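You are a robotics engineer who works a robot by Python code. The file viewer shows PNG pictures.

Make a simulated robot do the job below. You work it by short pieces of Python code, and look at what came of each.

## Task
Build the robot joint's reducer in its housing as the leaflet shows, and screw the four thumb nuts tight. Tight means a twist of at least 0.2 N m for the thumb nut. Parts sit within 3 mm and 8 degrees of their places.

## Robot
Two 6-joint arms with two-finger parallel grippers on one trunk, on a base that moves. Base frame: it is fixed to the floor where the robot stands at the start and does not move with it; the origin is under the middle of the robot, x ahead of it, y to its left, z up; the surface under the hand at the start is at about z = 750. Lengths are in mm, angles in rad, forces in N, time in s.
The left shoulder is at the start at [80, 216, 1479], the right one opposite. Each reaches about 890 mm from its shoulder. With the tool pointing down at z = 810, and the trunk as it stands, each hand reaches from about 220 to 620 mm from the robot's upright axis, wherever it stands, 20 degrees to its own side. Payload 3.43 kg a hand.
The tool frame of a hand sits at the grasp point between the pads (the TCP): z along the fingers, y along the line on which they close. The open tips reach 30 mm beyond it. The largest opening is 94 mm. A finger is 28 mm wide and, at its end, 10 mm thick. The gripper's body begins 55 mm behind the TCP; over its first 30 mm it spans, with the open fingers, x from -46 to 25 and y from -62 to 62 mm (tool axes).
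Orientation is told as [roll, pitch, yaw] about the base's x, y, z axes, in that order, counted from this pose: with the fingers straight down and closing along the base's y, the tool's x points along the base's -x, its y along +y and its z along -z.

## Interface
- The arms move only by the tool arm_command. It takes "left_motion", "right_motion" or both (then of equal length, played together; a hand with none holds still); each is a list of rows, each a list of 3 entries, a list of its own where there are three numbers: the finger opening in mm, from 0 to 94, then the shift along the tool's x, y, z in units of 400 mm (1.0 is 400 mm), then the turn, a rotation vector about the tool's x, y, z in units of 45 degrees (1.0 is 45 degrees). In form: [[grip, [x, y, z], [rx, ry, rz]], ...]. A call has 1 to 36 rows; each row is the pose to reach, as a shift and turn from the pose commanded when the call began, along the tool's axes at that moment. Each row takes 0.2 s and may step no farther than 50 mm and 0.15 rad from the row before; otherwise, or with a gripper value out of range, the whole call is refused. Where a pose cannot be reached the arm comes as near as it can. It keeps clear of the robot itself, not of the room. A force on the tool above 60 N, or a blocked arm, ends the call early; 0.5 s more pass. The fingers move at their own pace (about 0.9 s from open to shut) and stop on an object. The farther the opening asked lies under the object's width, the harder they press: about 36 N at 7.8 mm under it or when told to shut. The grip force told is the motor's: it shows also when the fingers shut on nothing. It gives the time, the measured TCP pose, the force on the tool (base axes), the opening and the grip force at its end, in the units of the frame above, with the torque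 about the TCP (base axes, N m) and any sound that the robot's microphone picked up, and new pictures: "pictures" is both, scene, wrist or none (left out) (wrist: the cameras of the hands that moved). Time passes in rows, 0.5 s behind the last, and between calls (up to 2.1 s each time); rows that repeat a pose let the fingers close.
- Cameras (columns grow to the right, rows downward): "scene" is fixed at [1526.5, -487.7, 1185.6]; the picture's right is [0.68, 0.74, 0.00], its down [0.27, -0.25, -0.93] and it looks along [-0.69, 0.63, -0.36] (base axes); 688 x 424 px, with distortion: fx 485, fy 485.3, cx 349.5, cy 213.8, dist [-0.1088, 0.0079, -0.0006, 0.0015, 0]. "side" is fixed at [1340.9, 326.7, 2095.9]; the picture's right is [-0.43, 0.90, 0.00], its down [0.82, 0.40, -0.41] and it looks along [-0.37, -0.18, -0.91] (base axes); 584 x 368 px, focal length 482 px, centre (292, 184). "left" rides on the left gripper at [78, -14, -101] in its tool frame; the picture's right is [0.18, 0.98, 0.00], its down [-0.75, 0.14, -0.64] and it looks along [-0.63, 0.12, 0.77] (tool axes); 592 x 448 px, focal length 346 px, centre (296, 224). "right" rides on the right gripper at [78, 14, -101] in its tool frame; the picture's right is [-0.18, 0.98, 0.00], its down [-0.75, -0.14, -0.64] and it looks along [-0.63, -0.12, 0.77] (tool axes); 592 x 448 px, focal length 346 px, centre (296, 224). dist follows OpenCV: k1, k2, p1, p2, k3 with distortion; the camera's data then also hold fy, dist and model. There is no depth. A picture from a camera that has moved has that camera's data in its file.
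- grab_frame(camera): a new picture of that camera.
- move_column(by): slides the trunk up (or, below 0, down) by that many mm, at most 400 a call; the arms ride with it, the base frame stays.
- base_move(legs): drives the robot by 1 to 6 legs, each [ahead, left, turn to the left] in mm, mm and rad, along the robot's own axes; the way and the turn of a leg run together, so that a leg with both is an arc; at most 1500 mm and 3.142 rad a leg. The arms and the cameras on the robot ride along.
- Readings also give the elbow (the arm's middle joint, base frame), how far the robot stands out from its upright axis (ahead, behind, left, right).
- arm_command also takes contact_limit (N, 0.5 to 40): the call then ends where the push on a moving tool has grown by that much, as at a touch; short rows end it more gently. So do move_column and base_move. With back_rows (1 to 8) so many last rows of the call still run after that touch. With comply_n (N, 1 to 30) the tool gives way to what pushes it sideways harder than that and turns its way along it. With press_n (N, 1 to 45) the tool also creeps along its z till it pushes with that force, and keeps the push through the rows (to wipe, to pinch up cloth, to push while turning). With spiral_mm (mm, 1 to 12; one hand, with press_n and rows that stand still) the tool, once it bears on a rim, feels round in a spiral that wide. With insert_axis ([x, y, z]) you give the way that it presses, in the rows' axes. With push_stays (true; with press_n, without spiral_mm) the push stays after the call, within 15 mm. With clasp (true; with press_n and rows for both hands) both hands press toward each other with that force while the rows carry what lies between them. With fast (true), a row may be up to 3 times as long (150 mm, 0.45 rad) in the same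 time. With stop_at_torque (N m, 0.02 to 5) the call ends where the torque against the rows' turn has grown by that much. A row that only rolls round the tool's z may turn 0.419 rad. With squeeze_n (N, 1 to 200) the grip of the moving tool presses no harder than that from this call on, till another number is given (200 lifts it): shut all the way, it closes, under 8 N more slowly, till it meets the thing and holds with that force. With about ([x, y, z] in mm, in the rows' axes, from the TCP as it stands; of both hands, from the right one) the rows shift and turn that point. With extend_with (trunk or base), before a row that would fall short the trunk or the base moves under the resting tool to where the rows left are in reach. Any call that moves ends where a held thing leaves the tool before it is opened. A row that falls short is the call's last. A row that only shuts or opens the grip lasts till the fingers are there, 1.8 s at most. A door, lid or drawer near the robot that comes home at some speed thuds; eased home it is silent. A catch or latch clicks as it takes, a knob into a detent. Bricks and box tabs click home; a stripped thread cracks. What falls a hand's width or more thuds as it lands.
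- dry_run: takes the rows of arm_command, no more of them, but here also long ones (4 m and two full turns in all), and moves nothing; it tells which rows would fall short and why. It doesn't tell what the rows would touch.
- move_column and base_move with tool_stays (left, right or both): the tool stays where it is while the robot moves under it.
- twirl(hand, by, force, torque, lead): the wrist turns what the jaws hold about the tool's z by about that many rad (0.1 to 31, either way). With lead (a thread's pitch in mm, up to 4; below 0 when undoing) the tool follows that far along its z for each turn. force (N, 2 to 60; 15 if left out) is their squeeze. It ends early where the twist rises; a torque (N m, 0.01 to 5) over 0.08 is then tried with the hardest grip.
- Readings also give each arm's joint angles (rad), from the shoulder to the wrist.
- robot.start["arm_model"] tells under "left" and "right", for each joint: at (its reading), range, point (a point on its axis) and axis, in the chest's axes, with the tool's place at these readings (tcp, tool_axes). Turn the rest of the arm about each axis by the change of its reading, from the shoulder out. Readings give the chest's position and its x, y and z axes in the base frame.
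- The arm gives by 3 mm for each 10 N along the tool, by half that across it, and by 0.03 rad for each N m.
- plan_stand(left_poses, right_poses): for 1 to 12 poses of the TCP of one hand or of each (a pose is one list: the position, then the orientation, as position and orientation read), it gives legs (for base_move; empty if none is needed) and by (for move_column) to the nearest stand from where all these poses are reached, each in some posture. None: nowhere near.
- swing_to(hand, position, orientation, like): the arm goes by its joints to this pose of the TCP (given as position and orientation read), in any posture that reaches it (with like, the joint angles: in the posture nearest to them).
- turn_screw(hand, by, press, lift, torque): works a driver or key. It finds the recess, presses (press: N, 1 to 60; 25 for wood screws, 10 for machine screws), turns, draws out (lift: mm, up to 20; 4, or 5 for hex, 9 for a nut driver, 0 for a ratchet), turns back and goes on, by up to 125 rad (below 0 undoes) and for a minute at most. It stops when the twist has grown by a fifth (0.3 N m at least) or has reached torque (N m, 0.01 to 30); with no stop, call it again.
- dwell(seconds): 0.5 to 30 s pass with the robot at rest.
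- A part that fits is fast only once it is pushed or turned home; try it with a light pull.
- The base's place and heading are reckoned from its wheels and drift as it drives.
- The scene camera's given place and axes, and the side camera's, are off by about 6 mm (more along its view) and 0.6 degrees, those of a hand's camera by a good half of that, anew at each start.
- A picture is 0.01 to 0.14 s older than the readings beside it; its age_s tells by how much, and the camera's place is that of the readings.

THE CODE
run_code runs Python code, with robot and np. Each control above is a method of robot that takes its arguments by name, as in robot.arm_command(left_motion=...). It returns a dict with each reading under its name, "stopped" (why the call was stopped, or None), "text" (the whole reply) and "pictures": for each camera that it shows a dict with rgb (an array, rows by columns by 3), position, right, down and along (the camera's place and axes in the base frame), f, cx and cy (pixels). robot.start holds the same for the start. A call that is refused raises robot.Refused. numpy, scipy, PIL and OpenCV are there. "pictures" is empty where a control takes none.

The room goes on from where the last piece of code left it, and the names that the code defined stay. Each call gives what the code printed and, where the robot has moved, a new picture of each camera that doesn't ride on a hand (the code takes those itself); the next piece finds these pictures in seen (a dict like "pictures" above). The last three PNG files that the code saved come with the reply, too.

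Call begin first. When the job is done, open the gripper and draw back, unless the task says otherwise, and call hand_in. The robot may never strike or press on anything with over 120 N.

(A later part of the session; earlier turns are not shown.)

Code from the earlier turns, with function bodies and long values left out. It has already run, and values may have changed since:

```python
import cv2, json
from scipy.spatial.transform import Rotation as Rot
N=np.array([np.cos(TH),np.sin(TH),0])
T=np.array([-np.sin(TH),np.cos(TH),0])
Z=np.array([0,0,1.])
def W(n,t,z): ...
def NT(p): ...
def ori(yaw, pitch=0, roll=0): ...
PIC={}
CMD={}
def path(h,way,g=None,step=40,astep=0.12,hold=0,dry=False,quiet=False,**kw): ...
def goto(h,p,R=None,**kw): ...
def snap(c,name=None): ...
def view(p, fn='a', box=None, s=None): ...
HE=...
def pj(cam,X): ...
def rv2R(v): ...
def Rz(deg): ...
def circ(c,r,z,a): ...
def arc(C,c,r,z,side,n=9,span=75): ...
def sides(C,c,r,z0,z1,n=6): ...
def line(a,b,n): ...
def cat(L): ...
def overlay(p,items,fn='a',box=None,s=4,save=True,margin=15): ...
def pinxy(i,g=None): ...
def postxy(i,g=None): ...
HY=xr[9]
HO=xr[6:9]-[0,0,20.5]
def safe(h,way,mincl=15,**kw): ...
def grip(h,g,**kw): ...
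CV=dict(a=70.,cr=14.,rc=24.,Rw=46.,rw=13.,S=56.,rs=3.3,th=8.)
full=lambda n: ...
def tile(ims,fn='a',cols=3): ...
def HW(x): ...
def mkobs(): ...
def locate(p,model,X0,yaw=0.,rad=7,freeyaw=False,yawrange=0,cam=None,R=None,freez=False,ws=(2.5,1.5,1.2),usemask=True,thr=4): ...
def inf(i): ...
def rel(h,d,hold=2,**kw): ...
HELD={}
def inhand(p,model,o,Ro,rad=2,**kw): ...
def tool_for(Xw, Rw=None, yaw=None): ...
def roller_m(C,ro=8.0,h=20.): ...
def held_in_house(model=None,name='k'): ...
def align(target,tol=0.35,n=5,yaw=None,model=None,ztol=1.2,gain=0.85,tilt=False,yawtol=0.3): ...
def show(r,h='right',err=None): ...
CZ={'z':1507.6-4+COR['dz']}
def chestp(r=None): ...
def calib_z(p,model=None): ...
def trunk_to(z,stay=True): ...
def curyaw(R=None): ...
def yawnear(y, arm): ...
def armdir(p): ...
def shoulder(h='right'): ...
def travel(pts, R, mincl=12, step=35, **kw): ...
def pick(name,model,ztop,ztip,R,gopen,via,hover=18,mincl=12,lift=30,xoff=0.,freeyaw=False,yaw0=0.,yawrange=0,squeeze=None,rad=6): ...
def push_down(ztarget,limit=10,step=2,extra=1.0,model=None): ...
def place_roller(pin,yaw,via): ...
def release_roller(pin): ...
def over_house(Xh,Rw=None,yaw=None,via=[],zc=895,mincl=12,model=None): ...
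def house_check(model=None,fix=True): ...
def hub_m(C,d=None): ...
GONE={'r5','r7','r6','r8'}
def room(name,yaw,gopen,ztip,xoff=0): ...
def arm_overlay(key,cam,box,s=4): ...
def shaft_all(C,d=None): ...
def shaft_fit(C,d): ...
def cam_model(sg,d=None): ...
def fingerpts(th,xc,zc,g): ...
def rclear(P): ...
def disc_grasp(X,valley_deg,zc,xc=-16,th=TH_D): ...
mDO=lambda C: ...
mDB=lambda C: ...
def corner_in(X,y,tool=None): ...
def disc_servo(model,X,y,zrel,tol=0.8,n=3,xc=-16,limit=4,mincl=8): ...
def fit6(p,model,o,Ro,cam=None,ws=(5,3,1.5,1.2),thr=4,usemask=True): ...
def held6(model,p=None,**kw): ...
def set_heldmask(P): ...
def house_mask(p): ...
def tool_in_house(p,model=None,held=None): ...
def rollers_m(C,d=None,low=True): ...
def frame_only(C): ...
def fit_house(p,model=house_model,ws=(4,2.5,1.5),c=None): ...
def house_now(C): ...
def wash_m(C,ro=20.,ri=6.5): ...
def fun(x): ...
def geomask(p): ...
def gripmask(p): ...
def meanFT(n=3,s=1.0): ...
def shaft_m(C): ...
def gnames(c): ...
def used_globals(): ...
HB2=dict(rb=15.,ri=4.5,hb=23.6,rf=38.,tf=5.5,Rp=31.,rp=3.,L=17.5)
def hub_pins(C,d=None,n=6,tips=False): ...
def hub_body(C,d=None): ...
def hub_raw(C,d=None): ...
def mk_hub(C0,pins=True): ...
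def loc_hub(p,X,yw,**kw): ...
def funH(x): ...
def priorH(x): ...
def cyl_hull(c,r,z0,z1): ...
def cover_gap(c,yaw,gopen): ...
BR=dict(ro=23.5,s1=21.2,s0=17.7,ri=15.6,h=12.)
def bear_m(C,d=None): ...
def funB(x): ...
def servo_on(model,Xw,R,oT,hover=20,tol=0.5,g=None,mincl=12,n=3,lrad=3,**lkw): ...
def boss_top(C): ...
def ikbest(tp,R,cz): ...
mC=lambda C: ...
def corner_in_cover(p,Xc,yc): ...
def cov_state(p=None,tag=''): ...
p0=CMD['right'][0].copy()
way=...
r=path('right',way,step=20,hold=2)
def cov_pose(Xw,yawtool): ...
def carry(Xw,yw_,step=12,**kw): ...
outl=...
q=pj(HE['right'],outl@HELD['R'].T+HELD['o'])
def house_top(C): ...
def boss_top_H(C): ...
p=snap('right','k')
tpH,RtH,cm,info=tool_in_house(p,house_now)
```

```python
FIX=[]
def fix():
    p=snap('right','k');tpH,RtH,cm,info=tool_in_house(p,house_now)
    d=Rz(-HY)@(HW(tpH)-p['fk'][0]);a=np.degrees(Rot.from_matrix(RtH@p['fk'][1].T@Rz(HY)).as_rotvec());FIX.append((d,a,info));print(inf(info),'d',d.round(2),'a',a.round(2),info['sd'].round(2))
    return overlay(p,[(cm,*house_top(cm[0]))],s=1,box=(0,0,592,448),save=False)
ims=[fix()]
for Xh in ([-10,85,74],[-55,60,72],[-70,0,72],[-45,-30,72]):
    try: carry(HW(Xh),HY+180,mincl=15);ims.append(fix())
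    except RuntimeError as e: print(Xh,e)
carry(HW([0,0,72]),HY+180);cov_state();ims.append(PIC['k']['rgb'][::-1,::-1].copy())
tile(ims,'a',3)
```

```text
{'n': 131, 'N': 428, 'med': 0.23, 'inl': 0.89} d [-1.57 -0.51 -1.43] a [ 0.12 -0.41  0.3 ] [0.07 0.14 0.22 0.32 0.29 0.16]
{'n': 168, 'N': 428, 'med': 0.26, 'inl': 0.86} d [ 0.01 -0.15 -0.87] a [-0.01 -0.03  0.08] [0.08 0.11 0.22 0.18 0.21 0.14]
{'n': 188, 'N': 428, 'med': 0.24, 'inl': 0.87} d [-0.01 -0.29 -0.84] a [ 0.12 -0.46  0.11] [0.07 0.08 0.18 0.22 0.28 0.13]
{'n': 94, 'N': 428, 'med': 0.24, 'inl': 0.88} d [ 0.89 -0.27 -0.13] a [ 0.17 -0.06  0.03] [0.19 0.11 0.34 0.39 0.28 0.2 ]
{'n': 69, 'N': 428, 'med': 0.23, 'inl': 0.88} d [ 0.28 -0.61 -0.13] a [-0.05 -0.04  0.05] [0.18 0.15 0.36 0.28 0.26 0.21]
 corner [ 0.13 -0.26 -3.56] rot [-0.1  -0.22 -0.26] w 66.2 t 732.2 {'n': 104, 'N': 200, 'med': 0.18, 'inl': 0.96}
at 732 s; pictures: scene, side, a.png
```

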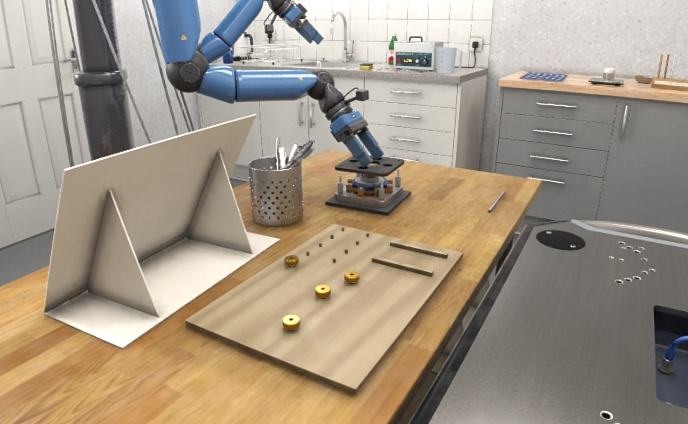

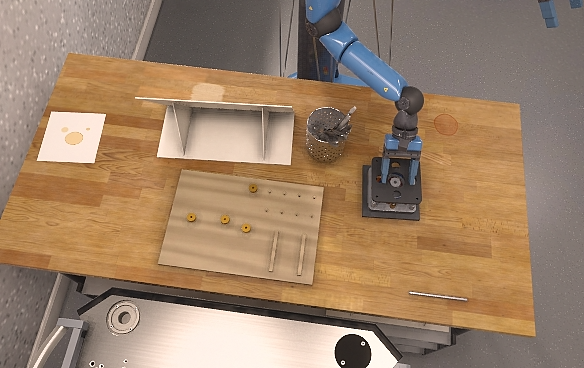

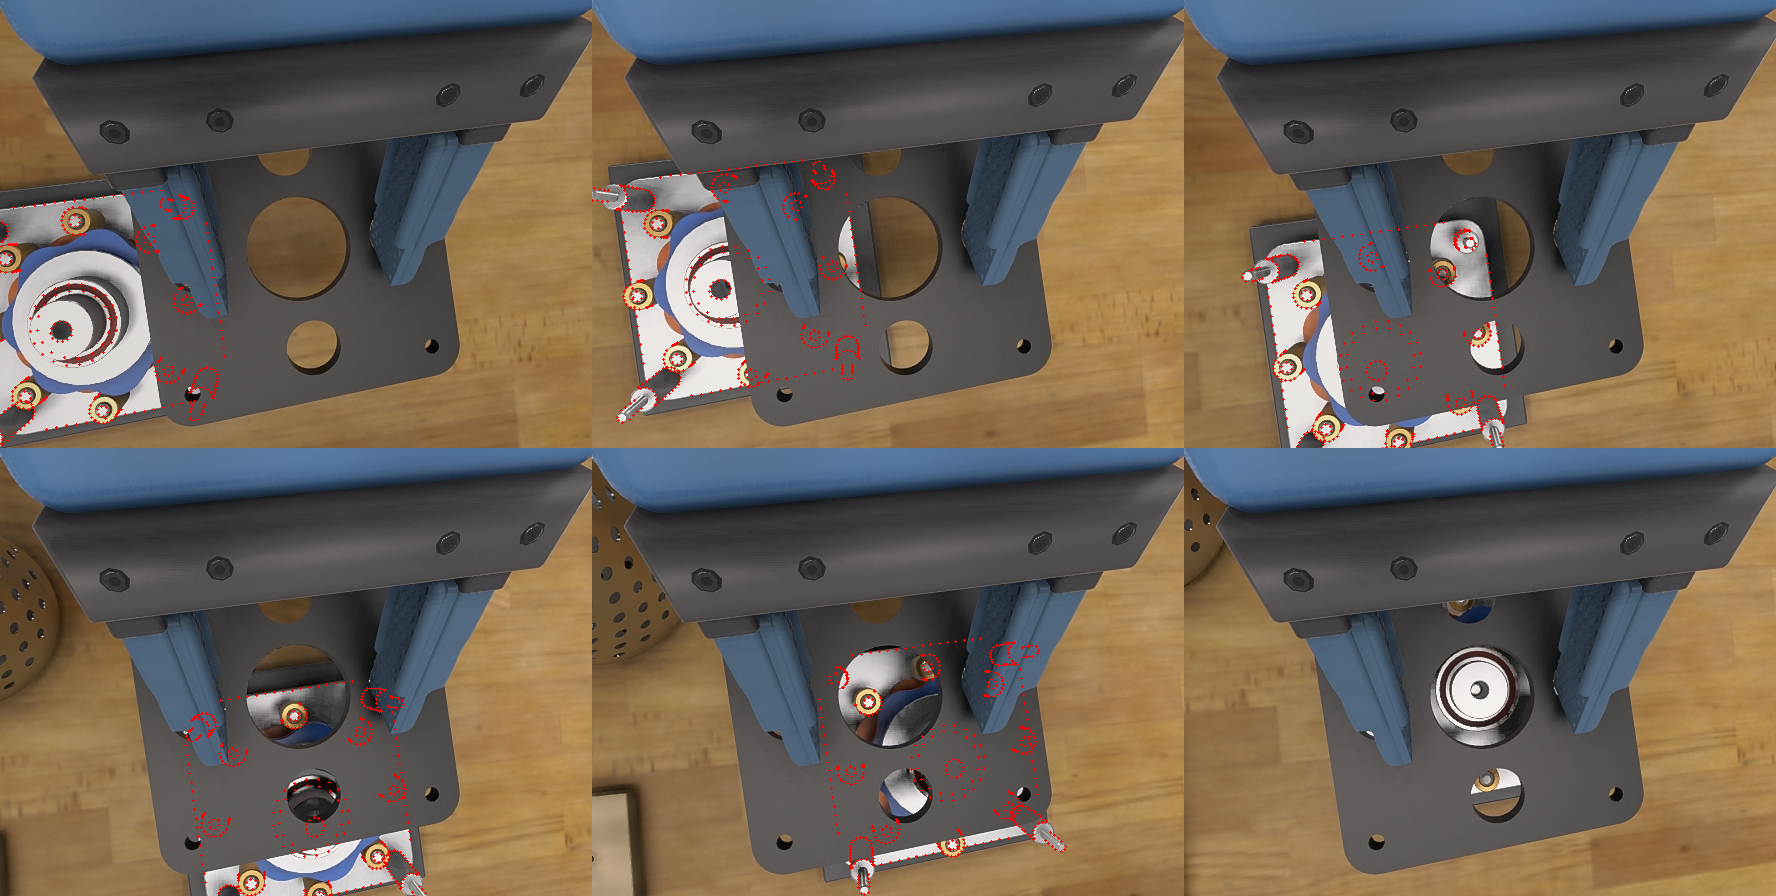

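```python
DFIX=np.array([0.2,-0.35,-0.5]);AFIX=np.array([0.06,-0.15,0.07])
def camH_fk(p):
    tp,Rt=p['fk'];tpH=Rz(-HY)@(tp-HO)+DFIX;RtH=rv2R(np.radians(AFIX))@Rz(-HY)@Rt
    return tpH,RtH,(tpH+RtH@HE['right'][0],RtH@HE['right'][1])
def seal_m(C): return cat([circ((0,0),BR['s1'],0.,full(28)),circ((0,0),BR['s0'],0.,full(24)),circ((0,0),HB2['ri'],12.2,full(12))])
def cover_in_house(show_=False):
    i=cov_state();p=PIC['k'];tpH,RtH,cm=camH_fk(p);X=tpH+RtH@HELD['o'];Ro=RtH@HELD['R']
    Xs,y,i2=locate(p,seal_m,[0,0,37.4],rad=1.4,cam=cm,usemask=False,thr=4,ws=(2,1.5,1.2))
    yaw=(np.degrees(np.arctan2(Ro[1,0],Ro[0,0]))+45)%90-45
    print('  cover(fk)',X.round(2),'yaw',round(yaw,2),'tilt',np.degrees(np.cross(Ro[:,2],Z))[:2].round(2),'bearing',Xs[:2].round(2),inf(i2))
    p['cmH']=cm;p['its']=i2['items'];return X,Ro,yaw,Xs,p
X,Ro,yaw,Xs,p=cover_in_house()
def cov_move(e,ey=0,ax=np.zeros(3),**kw):
    dR=Rz(ey)@rv2R(Rz(HY)@ax);c=CMD['right'][0]+CMD['right'][1]@HELD['o']
    return goto('right',c+Rz(HY)@e+dR@(CMD['right'][0]-c),dR@CMD['right'][1],hold=2,quiet=True,**kw)
r=cov_move(np.array([0,0,56.5])-X,-yaw,np.cross(Ro[:,2],Z),step=3,contact_limit=2);print(r['stopped'])
X,Ro,yaw,Xs,p=cover_in_house();cm=p['cmH']
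studs=cat([circ(postxy(k),2.3,44.4,full(10)) for k in range(4)]+[circ(pinxy(k),2.9,21.35,full(10)) for k in range(8)]+[circ((0,0),2.9,32,full(10))])
overlay(p,p['its']+[(cm,*studs)],'a',s=4,box=(150,140,470,430))
```

```text
corner [ 0.13 -0.25 -3.56] rot [-0.11 -0.22 -0.25] w 66.2 t 732.2 {'n': 102, 'N': 200, 'med': 0.19, 'inl': 0.95}
  cover(fk) [ 0.99 -1.25 70.39] yaw 0.46 tilt [0.05 0.02] bearing [-0.81  0.06] {'n': 63, 'N': 64, 'med': 0.44, 'inl': 0.73}
None
 corner [ 0.14 -0.24 -3.55] rot [-0.1  -0.22 -0.28] w 66.2 t 733.8 {'n': 105, 'N': 200, 'med': 0.19, 'inl': 0.93}
  cover(fk) [ 0.06  0.57 57.61] yaw -0.06 tilt [0.02 0.  ] bearing [-0.21  0.68] {'n': 63, 'N': 64, 'med': 0.4, 'inl': 0.78}
at 734 s; pictures: scene, side, a.png
```

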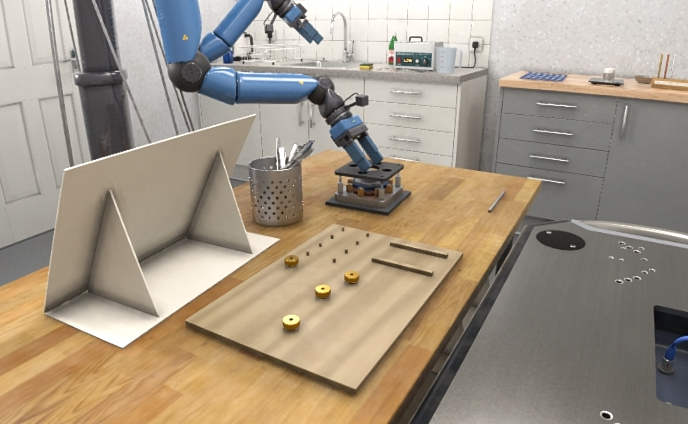

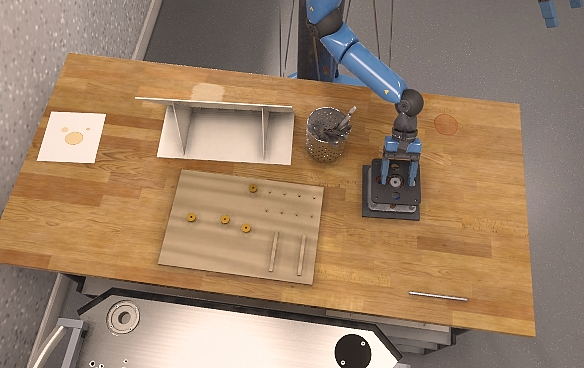

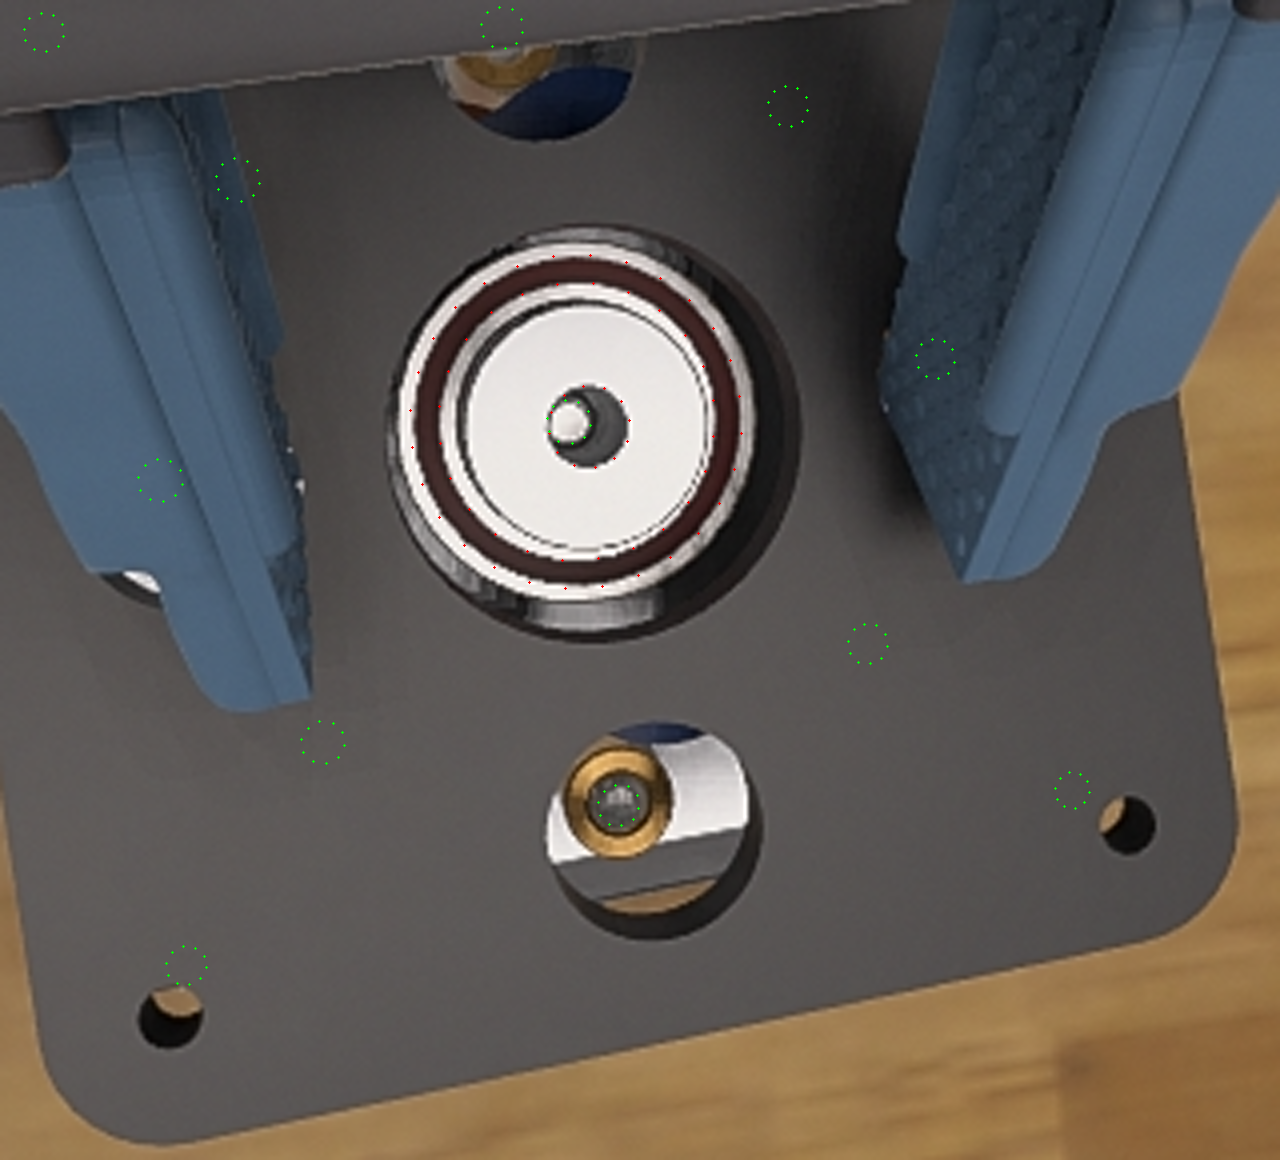

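```python
BOFF=np.array([0.2,-0.35,0])
def cov_align(z,n=4,tol=0.28):
    for it in range(n+1):
        X,Ro,yaw,Xs,p=cover_in_house();e=np.r_[Xs[:2]+BOFF[:2]-X[:2],z-X[2]];print('   e',e.round(2))
        if (np.hypot(*e[:2])<tol and abs(e[2])<0.9 and abs(yaw)<0.2) or it==n: break
        r=cov_move(e*[.55,.55,.8],-yaw*0.6*(abs(yaw)>0.12),step=1.5,contact_limit=2)
        if r['stopped']: print('touch');break
    return X
X=cov_align(54.2)
r=rel('right',[0,0,48-X[2]],step=0.6,hold=1,contact_limit=2);print(r['stopped'])
X,Ro,yaw,Xs,p=cover_in_house()
view(p,'a',(150,140,470,430),4)
```

```text
corner [ 0.15 -0.23 -3.56] rot [-0.12 -0.21 -0.28] w 66.2 t 733.8 {'n': 105, 'N': 200, 'med': 0.2, 'inl': 0.93}
  cover(fk) [ 0.08  0.57 57.62] yaw -0.06 tilt [ 0.01 -0.01] bearing [-0.21  0.68] {'n': 63, 'N': 64, 'med': 0.42, 'inl': 0.78}
   e [-0.09 -0.24 -3.42]
 corner [ 0.13 -0.25 -3.53] rot [-0.08 -0.24 -0.27] w 66.2 t 734.8 {'n': 105, 'N': 200, 'med': 0.21, 'inl': 0.93}
  cover(fk) [-0.79 -0.14 55.59] yaw -0.13 tilt [-0.04 -0.01] bearing [-0.36  0.43] {'n': 62, 'N': 64, 'med': 0.41, 'inl': 0.73}
   e [ 0.63  0.21 -1.39]
 corner [ 0.13 -0.26 -3.54] rot [-0.07 -0.24 -0.28] w 66.2 t 735.6 {'n': 105, 'N': 200, 'med': 0.19, 'inl': 0.96}
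  cover(fk) [-0.34  0.03 54.77] yaw -0.04 tilt [0.09 0.03] bearing [-0.33  0.33] {'n': 63, 'N': 64, 'med': 0.46, 'inl': 0.7}
   e [ 0.21 -0.04 -0.57]
right NT [752.4 116.5 860.9] rpy [  -0.1   39.9 -158.5] F(H) [-0.4 -1.  -1.8] Tq [-0.01, -0.01, 0.03] w 66.2 g 35.8 {'stopped': 'stopped in row 9 (right hand'}
stopped in row 9 (right hand): the force on the tool changed by as much as was asked; the commanded pose now lies on the row's line, as far along as the tool got
 corner [ 0.18 -0.29 -3.65] rot [-0.14 -0.12 -0.3 ] w 66.2 t 738.0 {'n': 104, 'N': 200, 'med': 0.22, 'inl': 0.93}
  cover(fk) [ 0.18  0.72 50.59] yaw 0.07 tilt [ 0.01 -0.05] bearing [-0.43  0.62] {'n': 61, 'N': 64, 'med': 0.5, 'inl': 0.62}
at 738 s; pictures: scene, side, a.png
```

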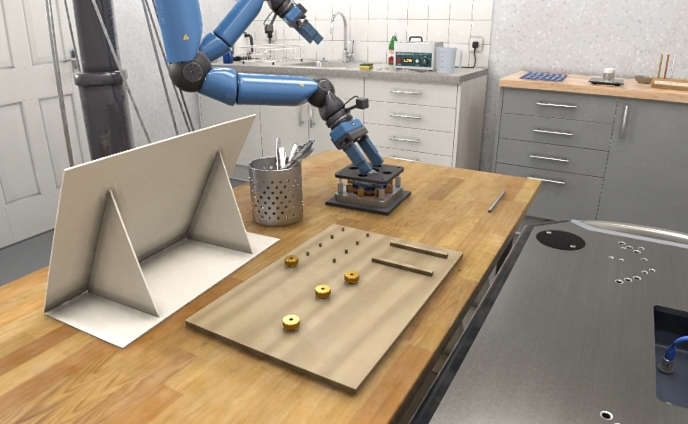

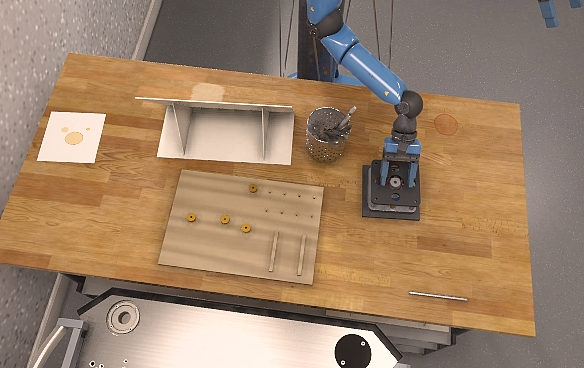

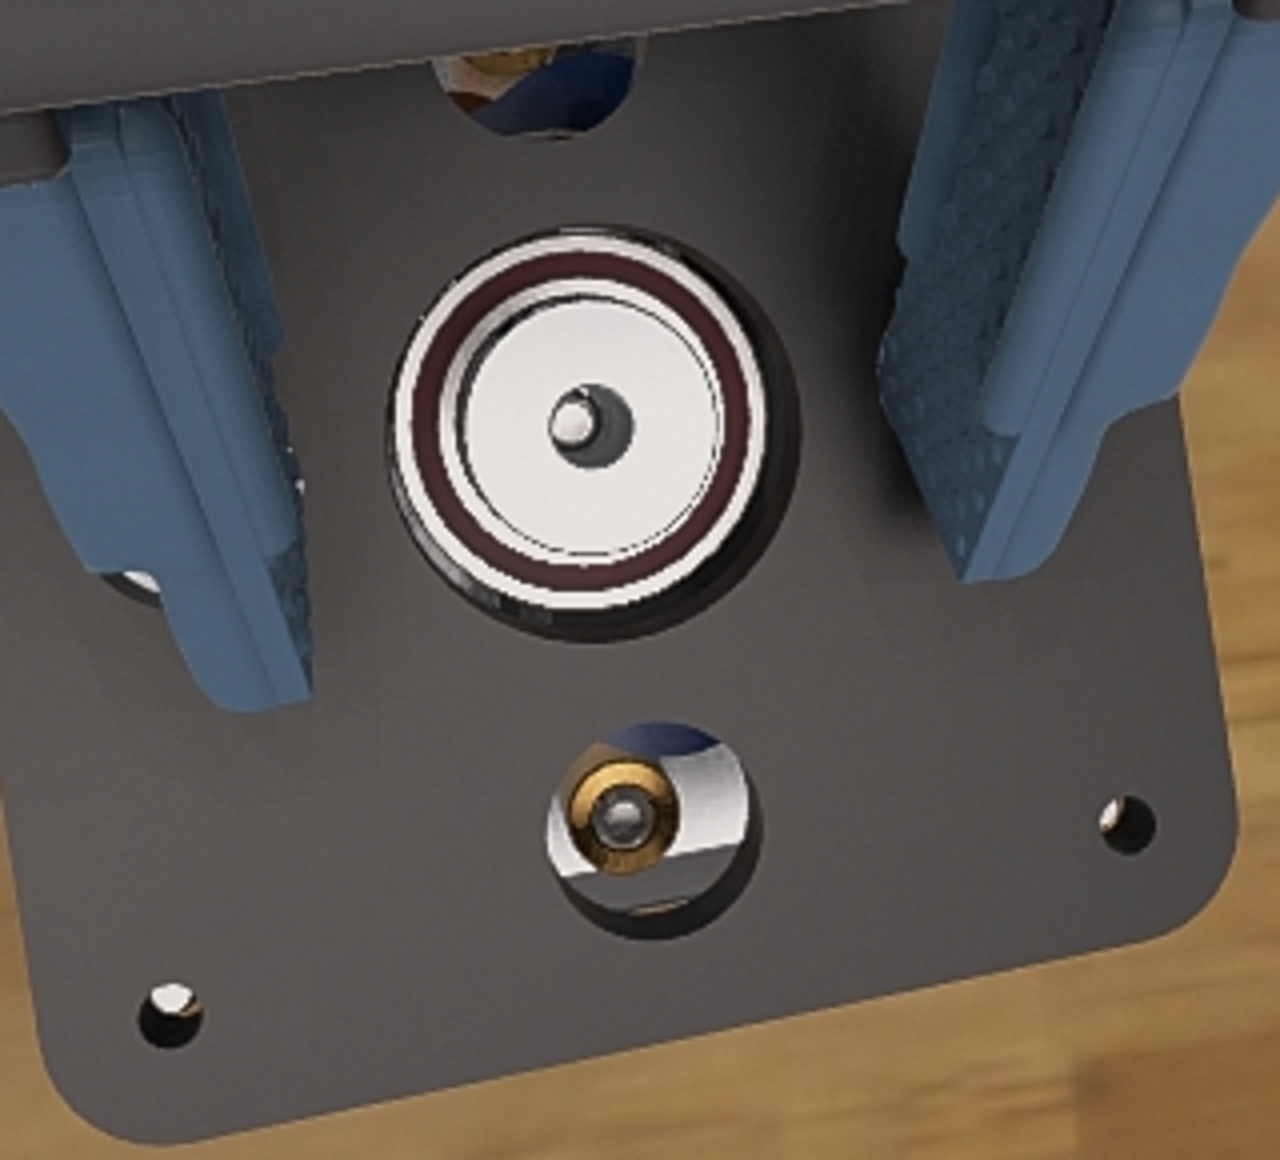

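```python
r=rel('right',Rz(HY)@[-0.25,-0.3,0],quiet=True)
r=rel('right',[0,0,-4],step=0.6,hold=1,contact_limit=3);print(r['stopped'])
X,Ro,yaw,Xs,p=cover_in_house()
if not r['stopped']:
    r=rel('right',[0,0,42-X[2]],step=0.6,hold=1,contact_limit=3);print(r['stopped'])
    X,Ro,yaw,Xs,p=cover_in_house()
view(p,'a',(150,140,470,430),4)
```

```text
right NT [752.3 116.4 859.7] rpy [  -0.1   40.  -158.6] F(H) [ 0.5 -0.3 -0.9] Tq [-0.04, 0.01, 0.05] w 66.2 g 35.7 {'stopped': 'stopped in row 4 (right hand'}
stopped in row 4 (right hand): the force on the tool changed by as much as was asked; the commanded pose now lies on the row's line, as far along as the tool got
 corner [ 0.15 -0.28 -3.63] rot [-0.13 -0.2  -0.27] w 66.2 t 739.9 {'n': 104, 'N': 200, 'med': 0.21, 'inl': 0.93}
  cover(fk) [ 0.03  0.72 49.34] yaw 0.05 tilt [ 0.04 -0.03] bearing [-0.51  0.59] {'n': 59, 'N': 64, 'med': 0.51, 'inl': 0.68}
at 740 s; pictures: scene, side, a.png
```

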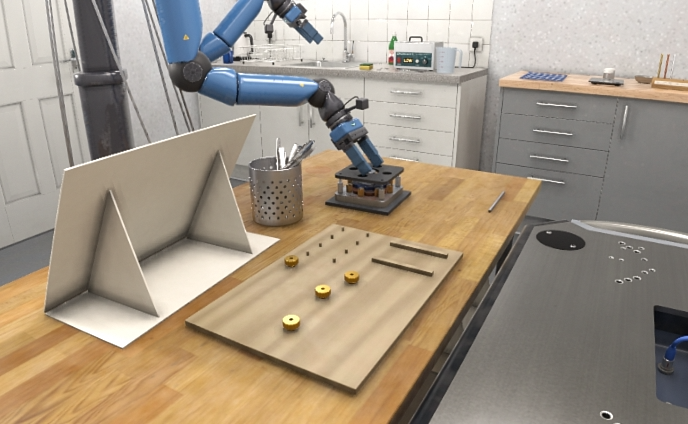

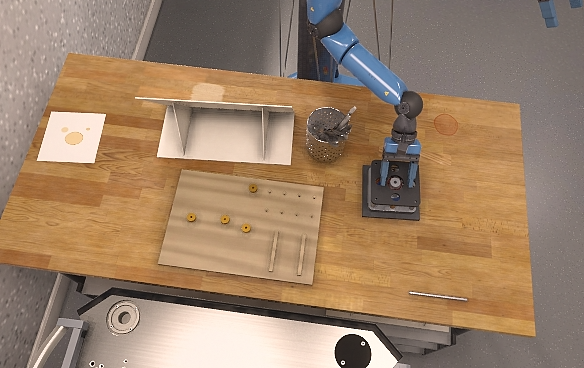

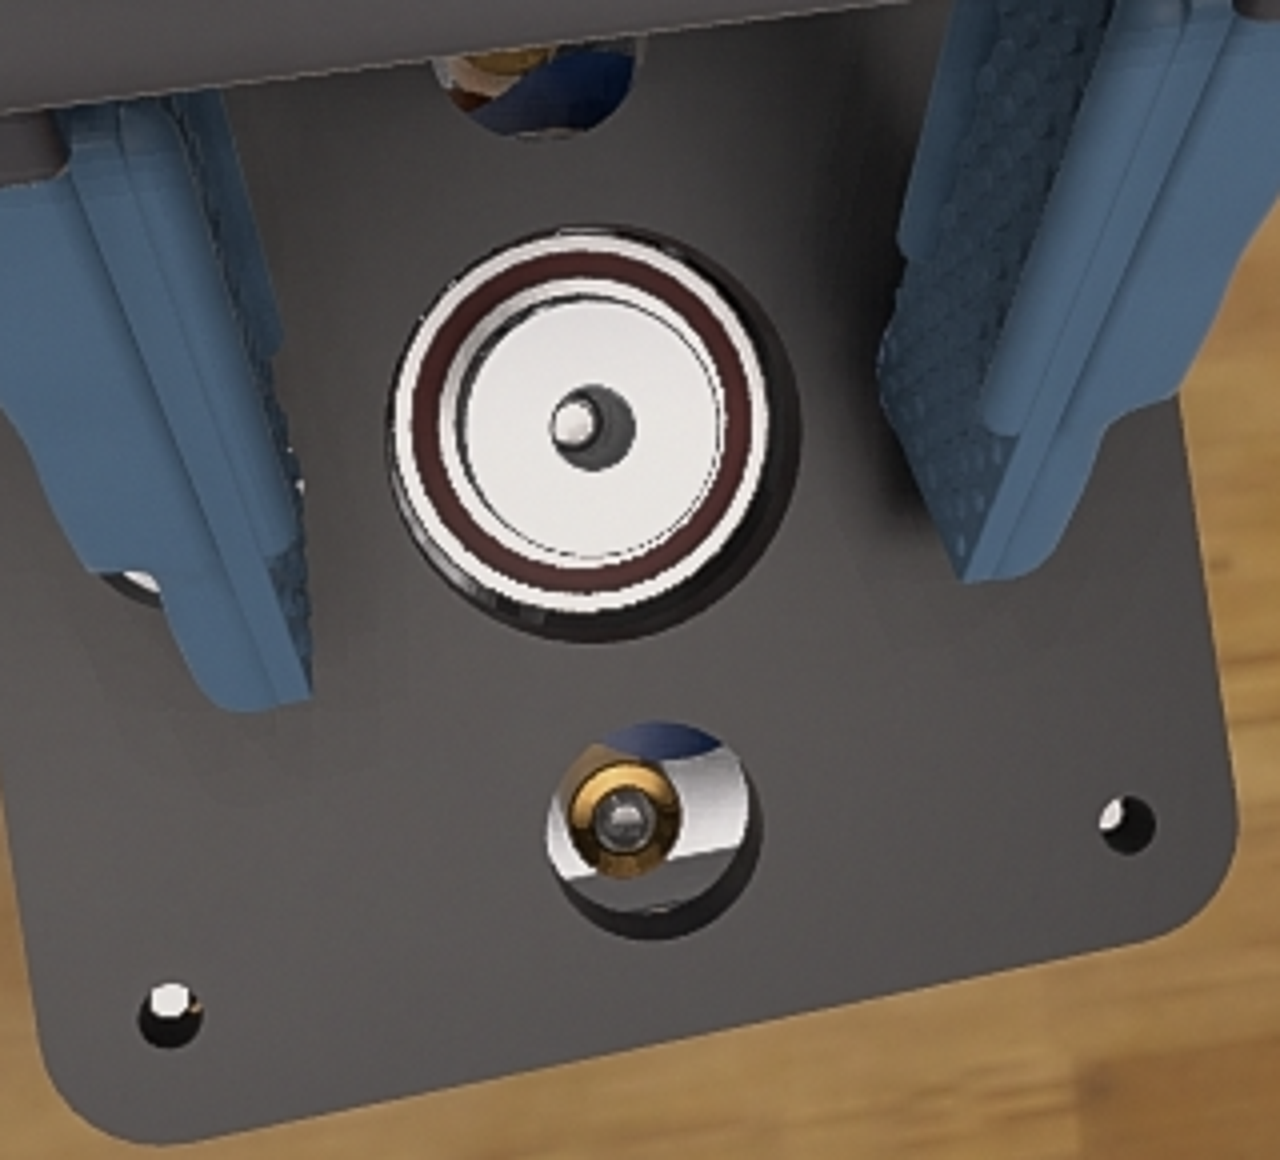

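```python
Fa,Ta=meanFT(3,0.6);print(Fa.round(2),Ta.round(3))
r=rel('right',[0,0,-1.2],step=0.4,hold=1,contact_limit=6);print(r['stopped'])
Fb,Tb=meanFT(3,0.6);print(Fb.round(2),Tb.round(3))
X,Ro,yaw,Xs,p=cover_in_house()
r=rel('right',[0,0,-1.2],step=0.4,hold=1,contact_limit=6);print(r['stopped'])
Fb,Tb=meanFT(3,0.6);print(Fb.round(2),Tb.round(3))
X,Ro,yaw,Xs,p=cover_in_house()
view(p,'a',(150,140,470,430),4)
```

```text
[ 0.88 -3.19 -1.4 ] [-0.065 -0.028  0.05 ]
right NT [751.6 115.5 856.6] rpy [  -0.1   39.8 -158.6] F(H) [-0.4 -0.8 -1.1] Tq [-0.06, 0.0, 0.03] w 66.2 g 36.1 {}
None
[-0.17 -0.25 -2.27] [0.007 0.019 0.02 ]
 corner [ 0.15 -0.3  -3.61] rot [-0.06 -0.19 -0.31] w 66.2 t 744.8 {'n': 102, 'N': 200, 'med': 0.18, 'inl': 0.96}
  cover(fk) [ 0.05  0.75 47.1 ] yaw 0.08 tilt [0.07 0.  ] bearing [-0.52  0.5 ] {'n': 57, 'N': 64, 'med': 0.47, 'inl': 0.65}
right NT [752.4 116.1 857.2] rpy [  -0.    40.  -158.6] F(H) [-0.1 -0.6 -1.8] Tq [-0.05, -0.01, 0.04] w 66.2 g 35.9 {}
None
[-0.3  -1.28 -2.  ] [-0.025  0.035  0.02 ]
 corner [ 0.16 -0.27 -3.67] rot [-0.22 -0.19 -0.31] w 66.2 t 747.7 {'n': 102, 'N': 200, 'med': 0.2, 'inl': 0.95}
  cover(fk) [ 0.19  0.37 46.97] yaw 0.0 tilt [ 0.11 -0.1 ] bearing [-0.33  0.22] {'n': 59, 'N': 64, 'med': 0.38, 'inl': 0.71}
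at 748 s; pictures: scene, side, a.png
```

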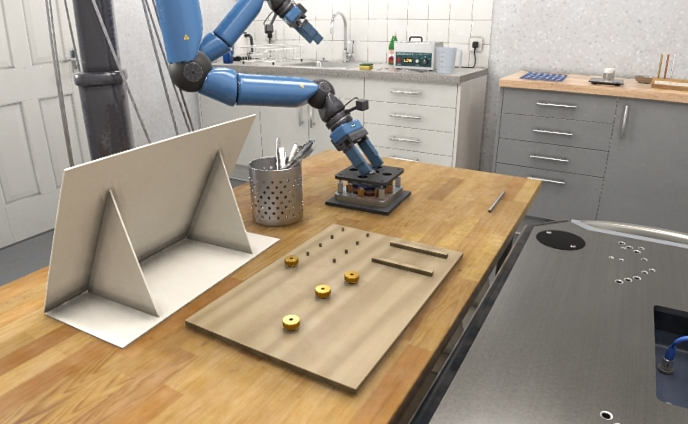

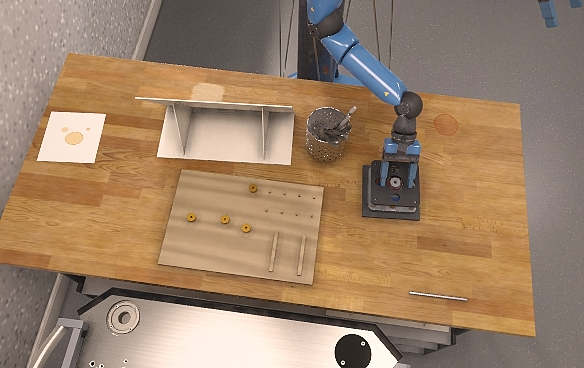

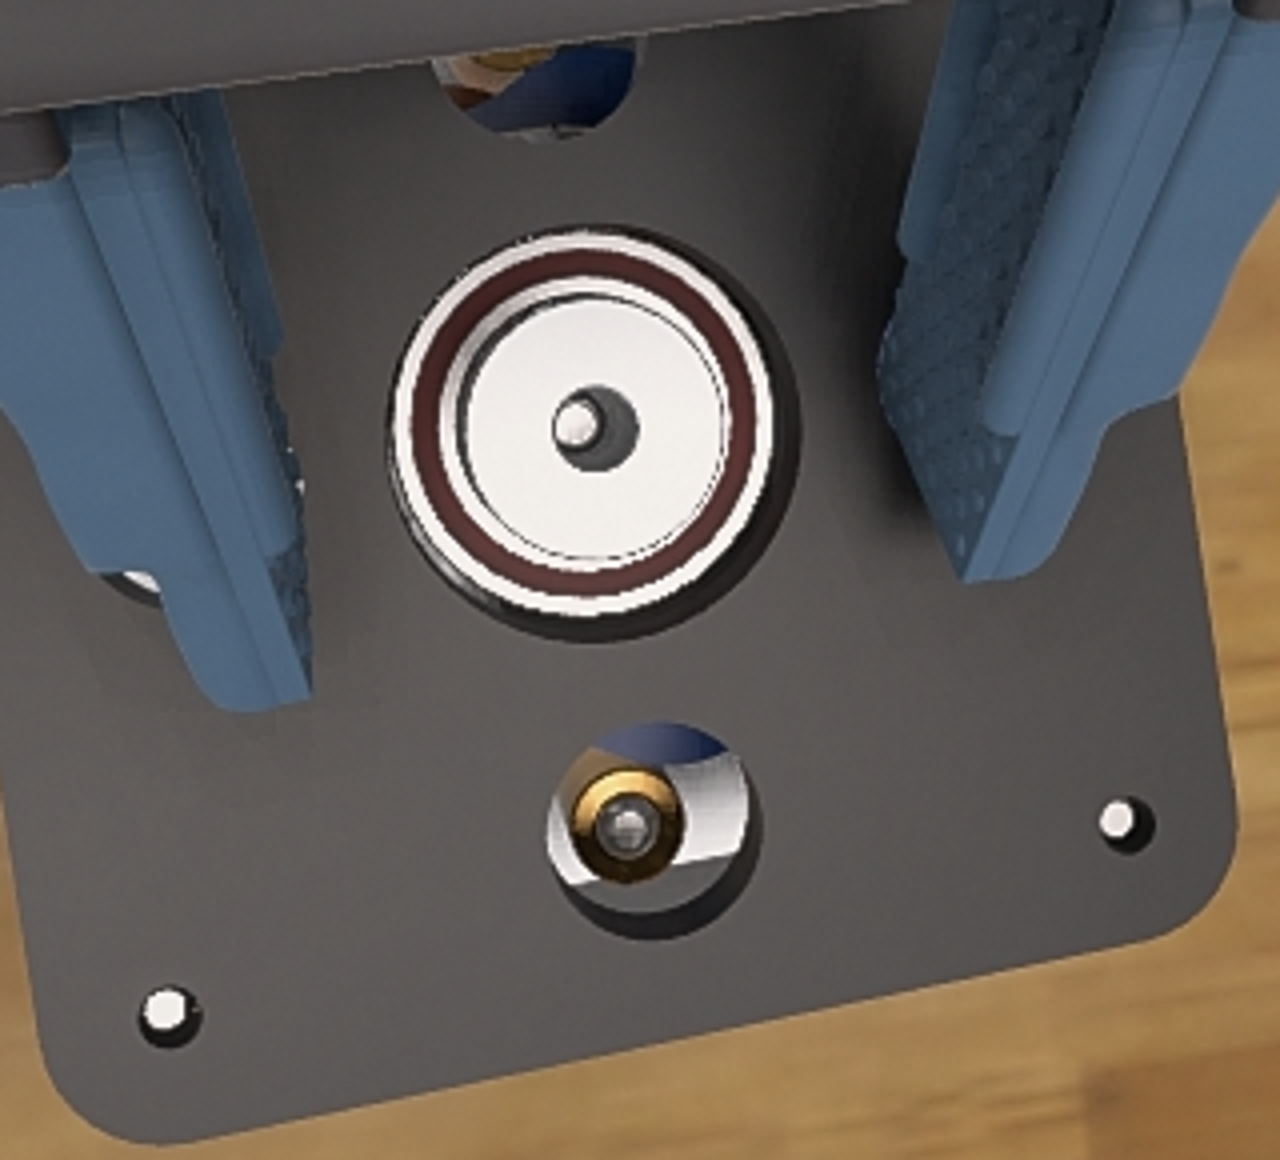

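```python
r=rel('right',Rz(HY)@[0,-0.4,-5],step=0.6,hold=1,contact_limit=5);print(r['stopped'])
X,Ro,yaw,Xs,p=cover_in_house()
if not r['stopped']:
    r=rel('right',[0,0,33-X[2]],step=0.7,hold=1,contact_limit=5);print(r['stopped'])
    X,Ro,yaw,Xs,p=cover_in_house()
Fb,Tb=meanFT(2,0.6);print(Fb.round(2),Tb.round(3))
view(p,'a',(150,140,470,430),4)
```

```text
right NT [752.2 115.9 851.2] rpy [  -0.1   40.  -158.7] F(H) [ 0.2 -0.2 -0.7] Tq [0.0, 0.01, 0.01] w 66.2 g 36.0 {}
None
 corner [ 0.17 -0.33 -3.62] rot [-0.38 -0.14 -0.26] w 66.2 t 750.0 {'n': 98, 'N': 200, 'med': 0.16, 'inl': 0.93}
  cover(fk) [-0.06  0.12 40.83] yaw -0.1 tilt [-0.02 -0.24] bearing [-0.07  0.06] {'n': 57, 'N': 64, 'med': 0.38, 'inl': 0.68}
right NT [752.2 116.7 845.3] rpy [  -0.    40.1 -158.6] F(H) [ 0.2 -0.2  0.7] Tq [-0.04, 0.06, 0.05] w 66.2 g 35.6 {}
None
 corner [ 0.28 -0.25 -3.35] rot [ 0.11 -0.06 -0.41] w 66.2 t 753.2 {'n': 98, 'N': 200, 'med': 0.2, 'inl': 0.9}
  cover(fk) [ 0.07  0.86 34.71] yaw 0.14 tilt [-0.03  0.32] bearing [0.03 1.09] {'n': 52, 'N': 64, 'med': 0.52, 'inl': 0.6}
[-1.08 -0.81  2.65] [-0.084 -0.009 -0.045]
at 754 s; pictures: scene, side, a.png
```

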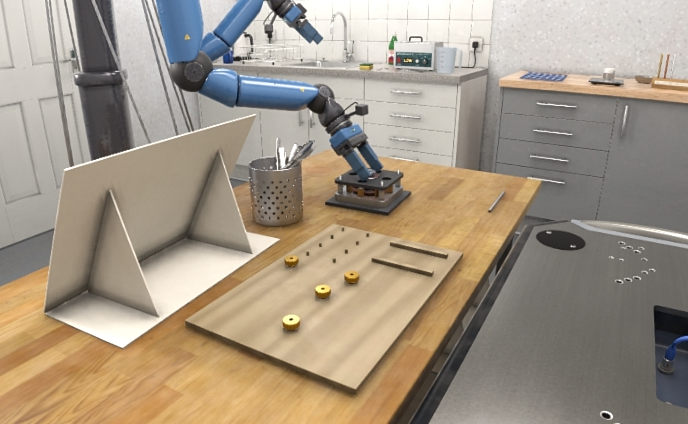

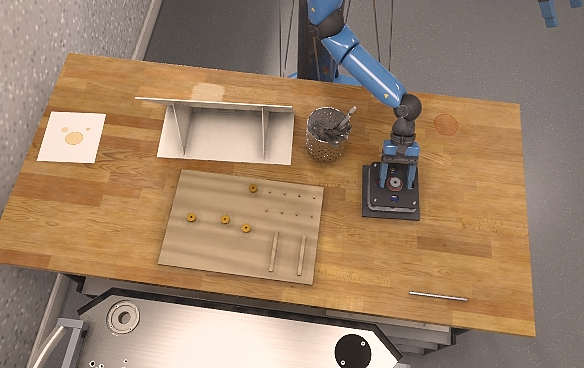

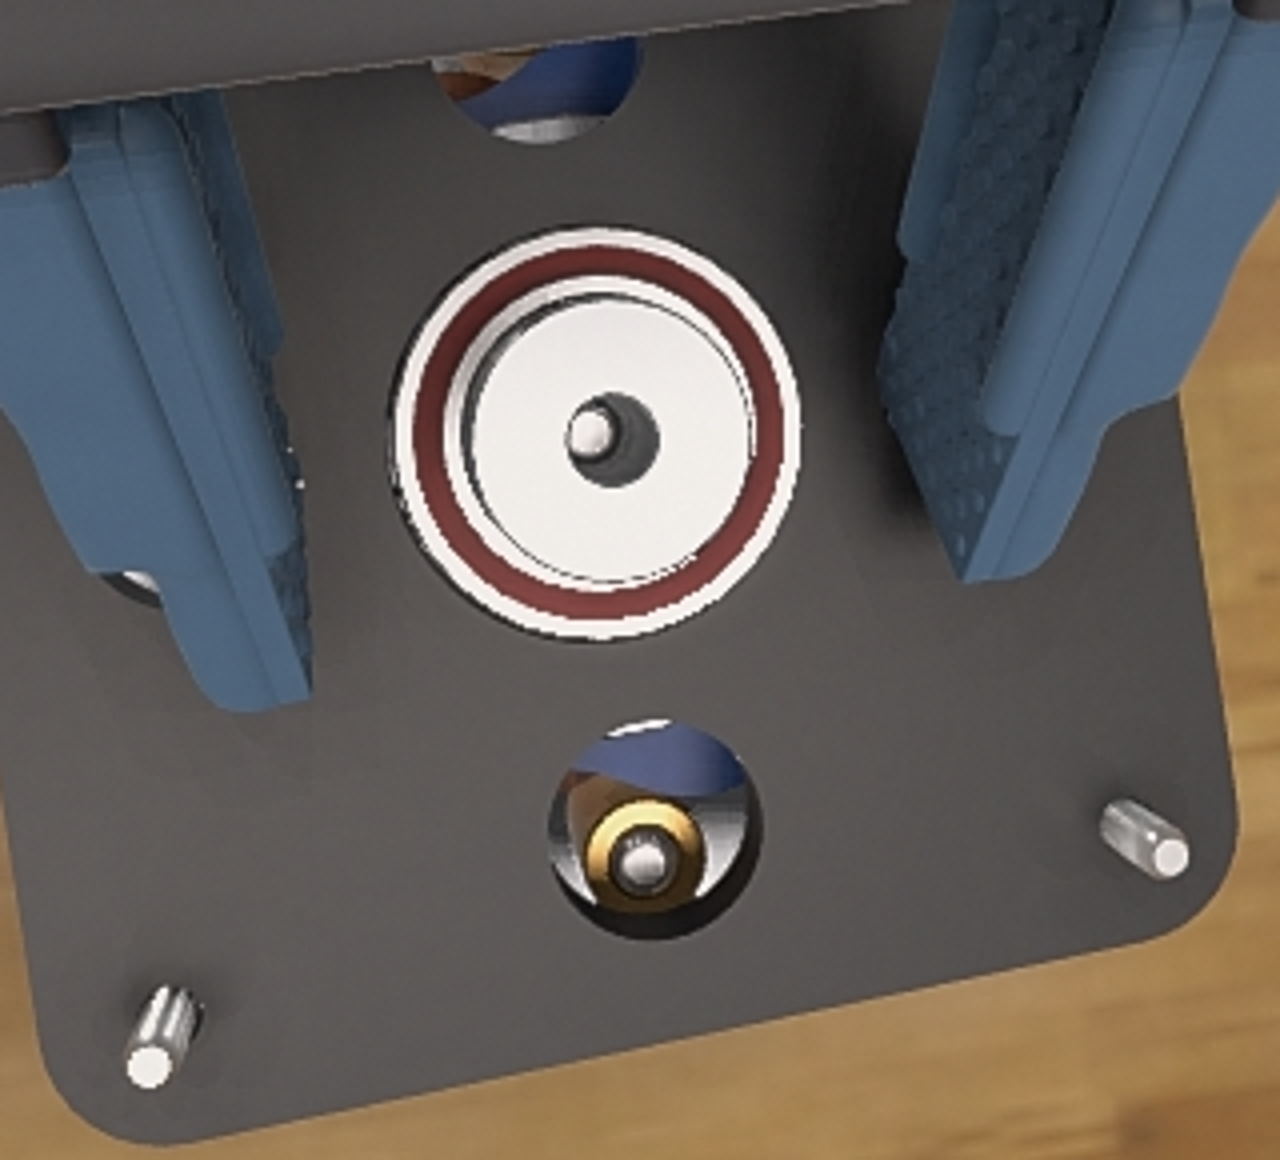

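```python
r=rel('right',[0,0,0.8],quiet=True)
r=grip('right',77);show(r);set_heldmask(None)
r=rel('right',[0,0,10],step=2,contact_limit=4);assert not r['stopped']
r=rel('right',[0,0,50],step=10)
p=snap('right','k');im1=p['rgb'][::-1,::-1].copy()
r=travel([HW([-10,0,125])],ori(HY+100),g=60,mincl=15)
r=travel([HW([-10,0,115])],ori(HY),g=94,mincl=15)
p=snap('right','cv1');view(p,'a')
```

```text
right NT [752.  116.3 844.6] rpy [   0.    40.  -158.6] F(H) [-0.1 -0.5  1. ] Tq [0.0, 0.0, -0.03] w 77.5 g 0.1 {}
right NT [751.8 116.  855.3] rpy [   0.    40.1 -158.5] F(H) [ 0.2  0.1 -0.2] Tq [0.0, 0.03, 0.02] w 77.5 g 0.0 {}
right NT [750.  116.1 906.7] rpy [  -0.1   40.  -158.7] F(H) [-0.1  0.3  0.2] Tq [-0.02, 0.01, 0.0] w 77.5 g 0.1 {}
at 765 s; pictures: scene, side, a.png
```

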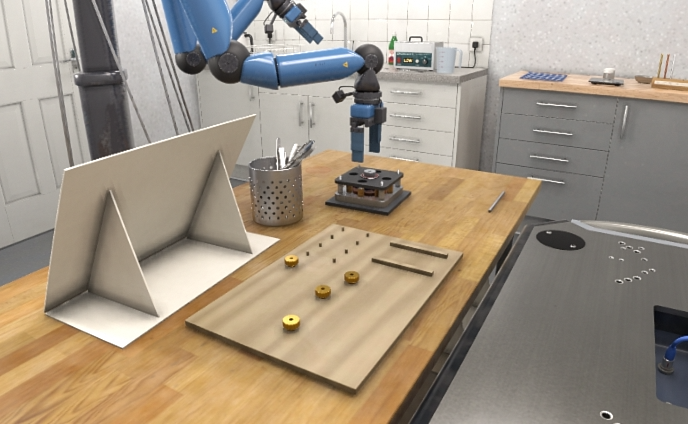

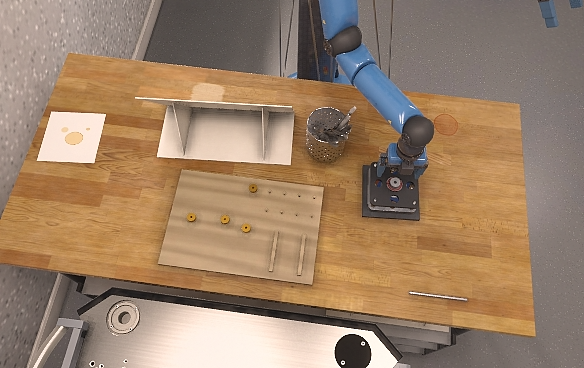

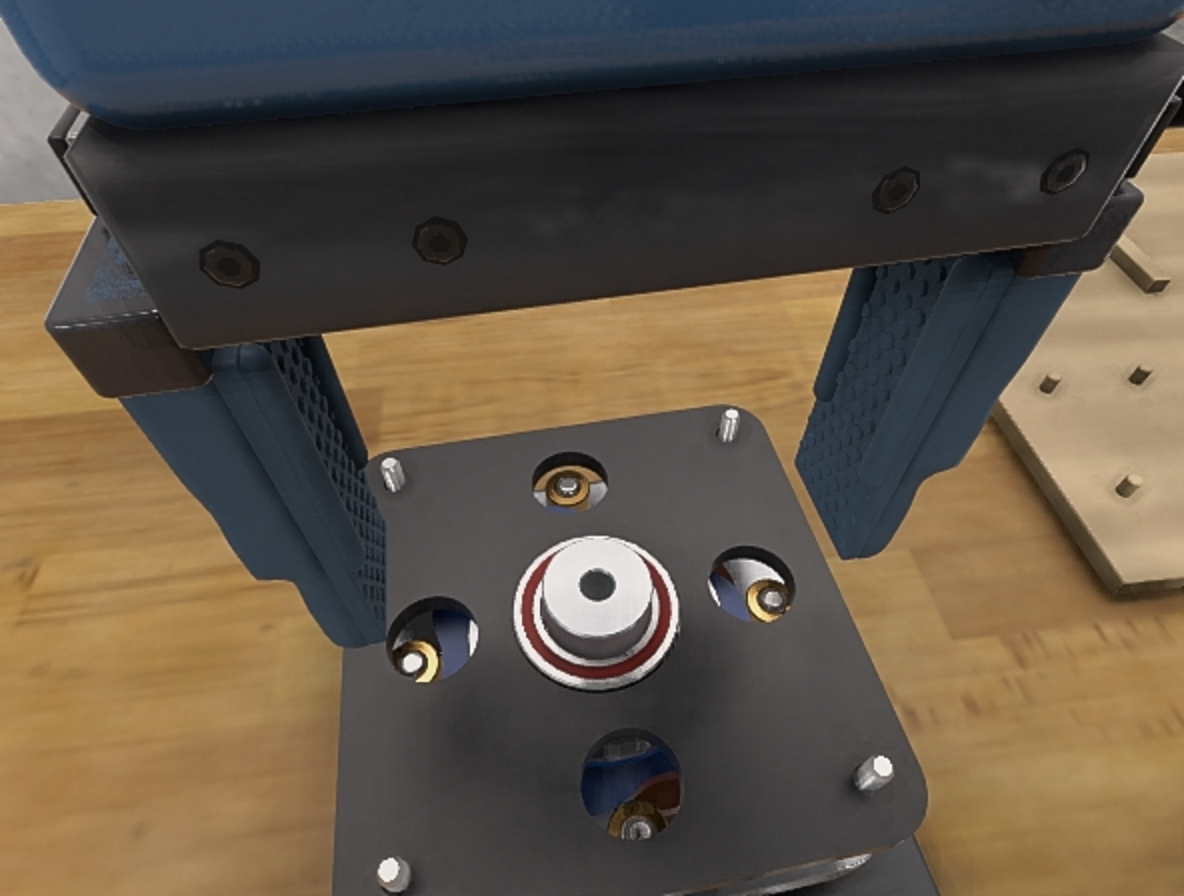

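```python
ZC=34.7;ST_=dict(hs=44.6,rs=2.92,rt=2.3)
NUTS_ON=set()
def stud_m(C,k,d=None):
    d=d or ST_;c=postxy(k);return cat([sides(C,c,d['rs'],ZC+2,d['hs']-1.5,4),circ(c,d['rt'],d['hs'],full(8))])
def closed_m(C):
    L=[];d=CV;Cl=C-[0,0,ZC]
    for k in range(4):
        Rk=Rz(90*k);b=d['a']-d['cr'];n_=Rk@[1,0,0]
        z=ZC if (Cl@n_<d['a']) else ZC-8     # outline: top edge on far sides, bottom edge on near ones
        L.append(line(Rk@[d['a'],-40,z],Rk@[d['a'],40,z],16))
        L.append(circ(Rk@[d['Rw'],0,0],d['rw'],ZC,full(20)))
        if k not in NUTS_ON: L.append(stud_m(C,k))
    L+=[arc(C,np.zeros(2),BR['s1'],37.4,'near',16,120),arc(C,np.zeros(2),BR['s0'],37.4,'near',12,100)]
    return cat(L)
p=PIC['cv1'];tpH,RtH,cm,info=tool_in_house(p,closed_m);print(inf(info),(Rz(-HY)@(HW(tpH)-p['fk'][0])).round(2),np.degrees(Rot.from_matrix(RtH@p['fk'][1].T@Rz(HY)).as_rotvec()).round(2))
print([postxy(k) for k in range(4)])
overlay(p,[(cm,*closed_m(cm[0]))],'a',s=4,box=(150,190,480,448))
print([k for k in PIC])
```

```text
{'n': 204, 'N': 236, 'med': 0.26, 'inl': 0.82} [-0.5  -0.31 -1.13] [-0.07  0.11  0.23]
[array([56.012, 56.012]), array([-56.012,  56.012]), array([-56.012, -56.012]), array([ 56.012, -56.012])]
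['leaf0', 'L1_0', 'L1_1', 'L1_2', 'L1_3', 'L2_4', 'L2_3', 'L2_2', 'L2_1', 'L2_0', 'L1_a', 'L3_0', 'L3_1', 'L3_2', 'under', 'under2', 'under3', 'under4', 'gap', 'h0', 'h1', 'h2', 'h3', 'h4', 'h5', 'h6', 'h7', 'h8', 'h9', 'h10', 'h11', 'h12', 'h13', 'h14', 'h15', 'h16', 't0', 't1', 't2', 't3', 't4', 'g60', 'g30', 'g0', 'c0', 'd0', 'd1', 'd2', 'c1', 'k', 'k2', 'k3', 'pk0', 'pk1', 'pk2', 'hk', 'co0', 'w0', 'b0', 'b1', 's0', 's1', 'c2', 'c3', 'c4', 'cv1']
at 765 s; pictures: a.png
```

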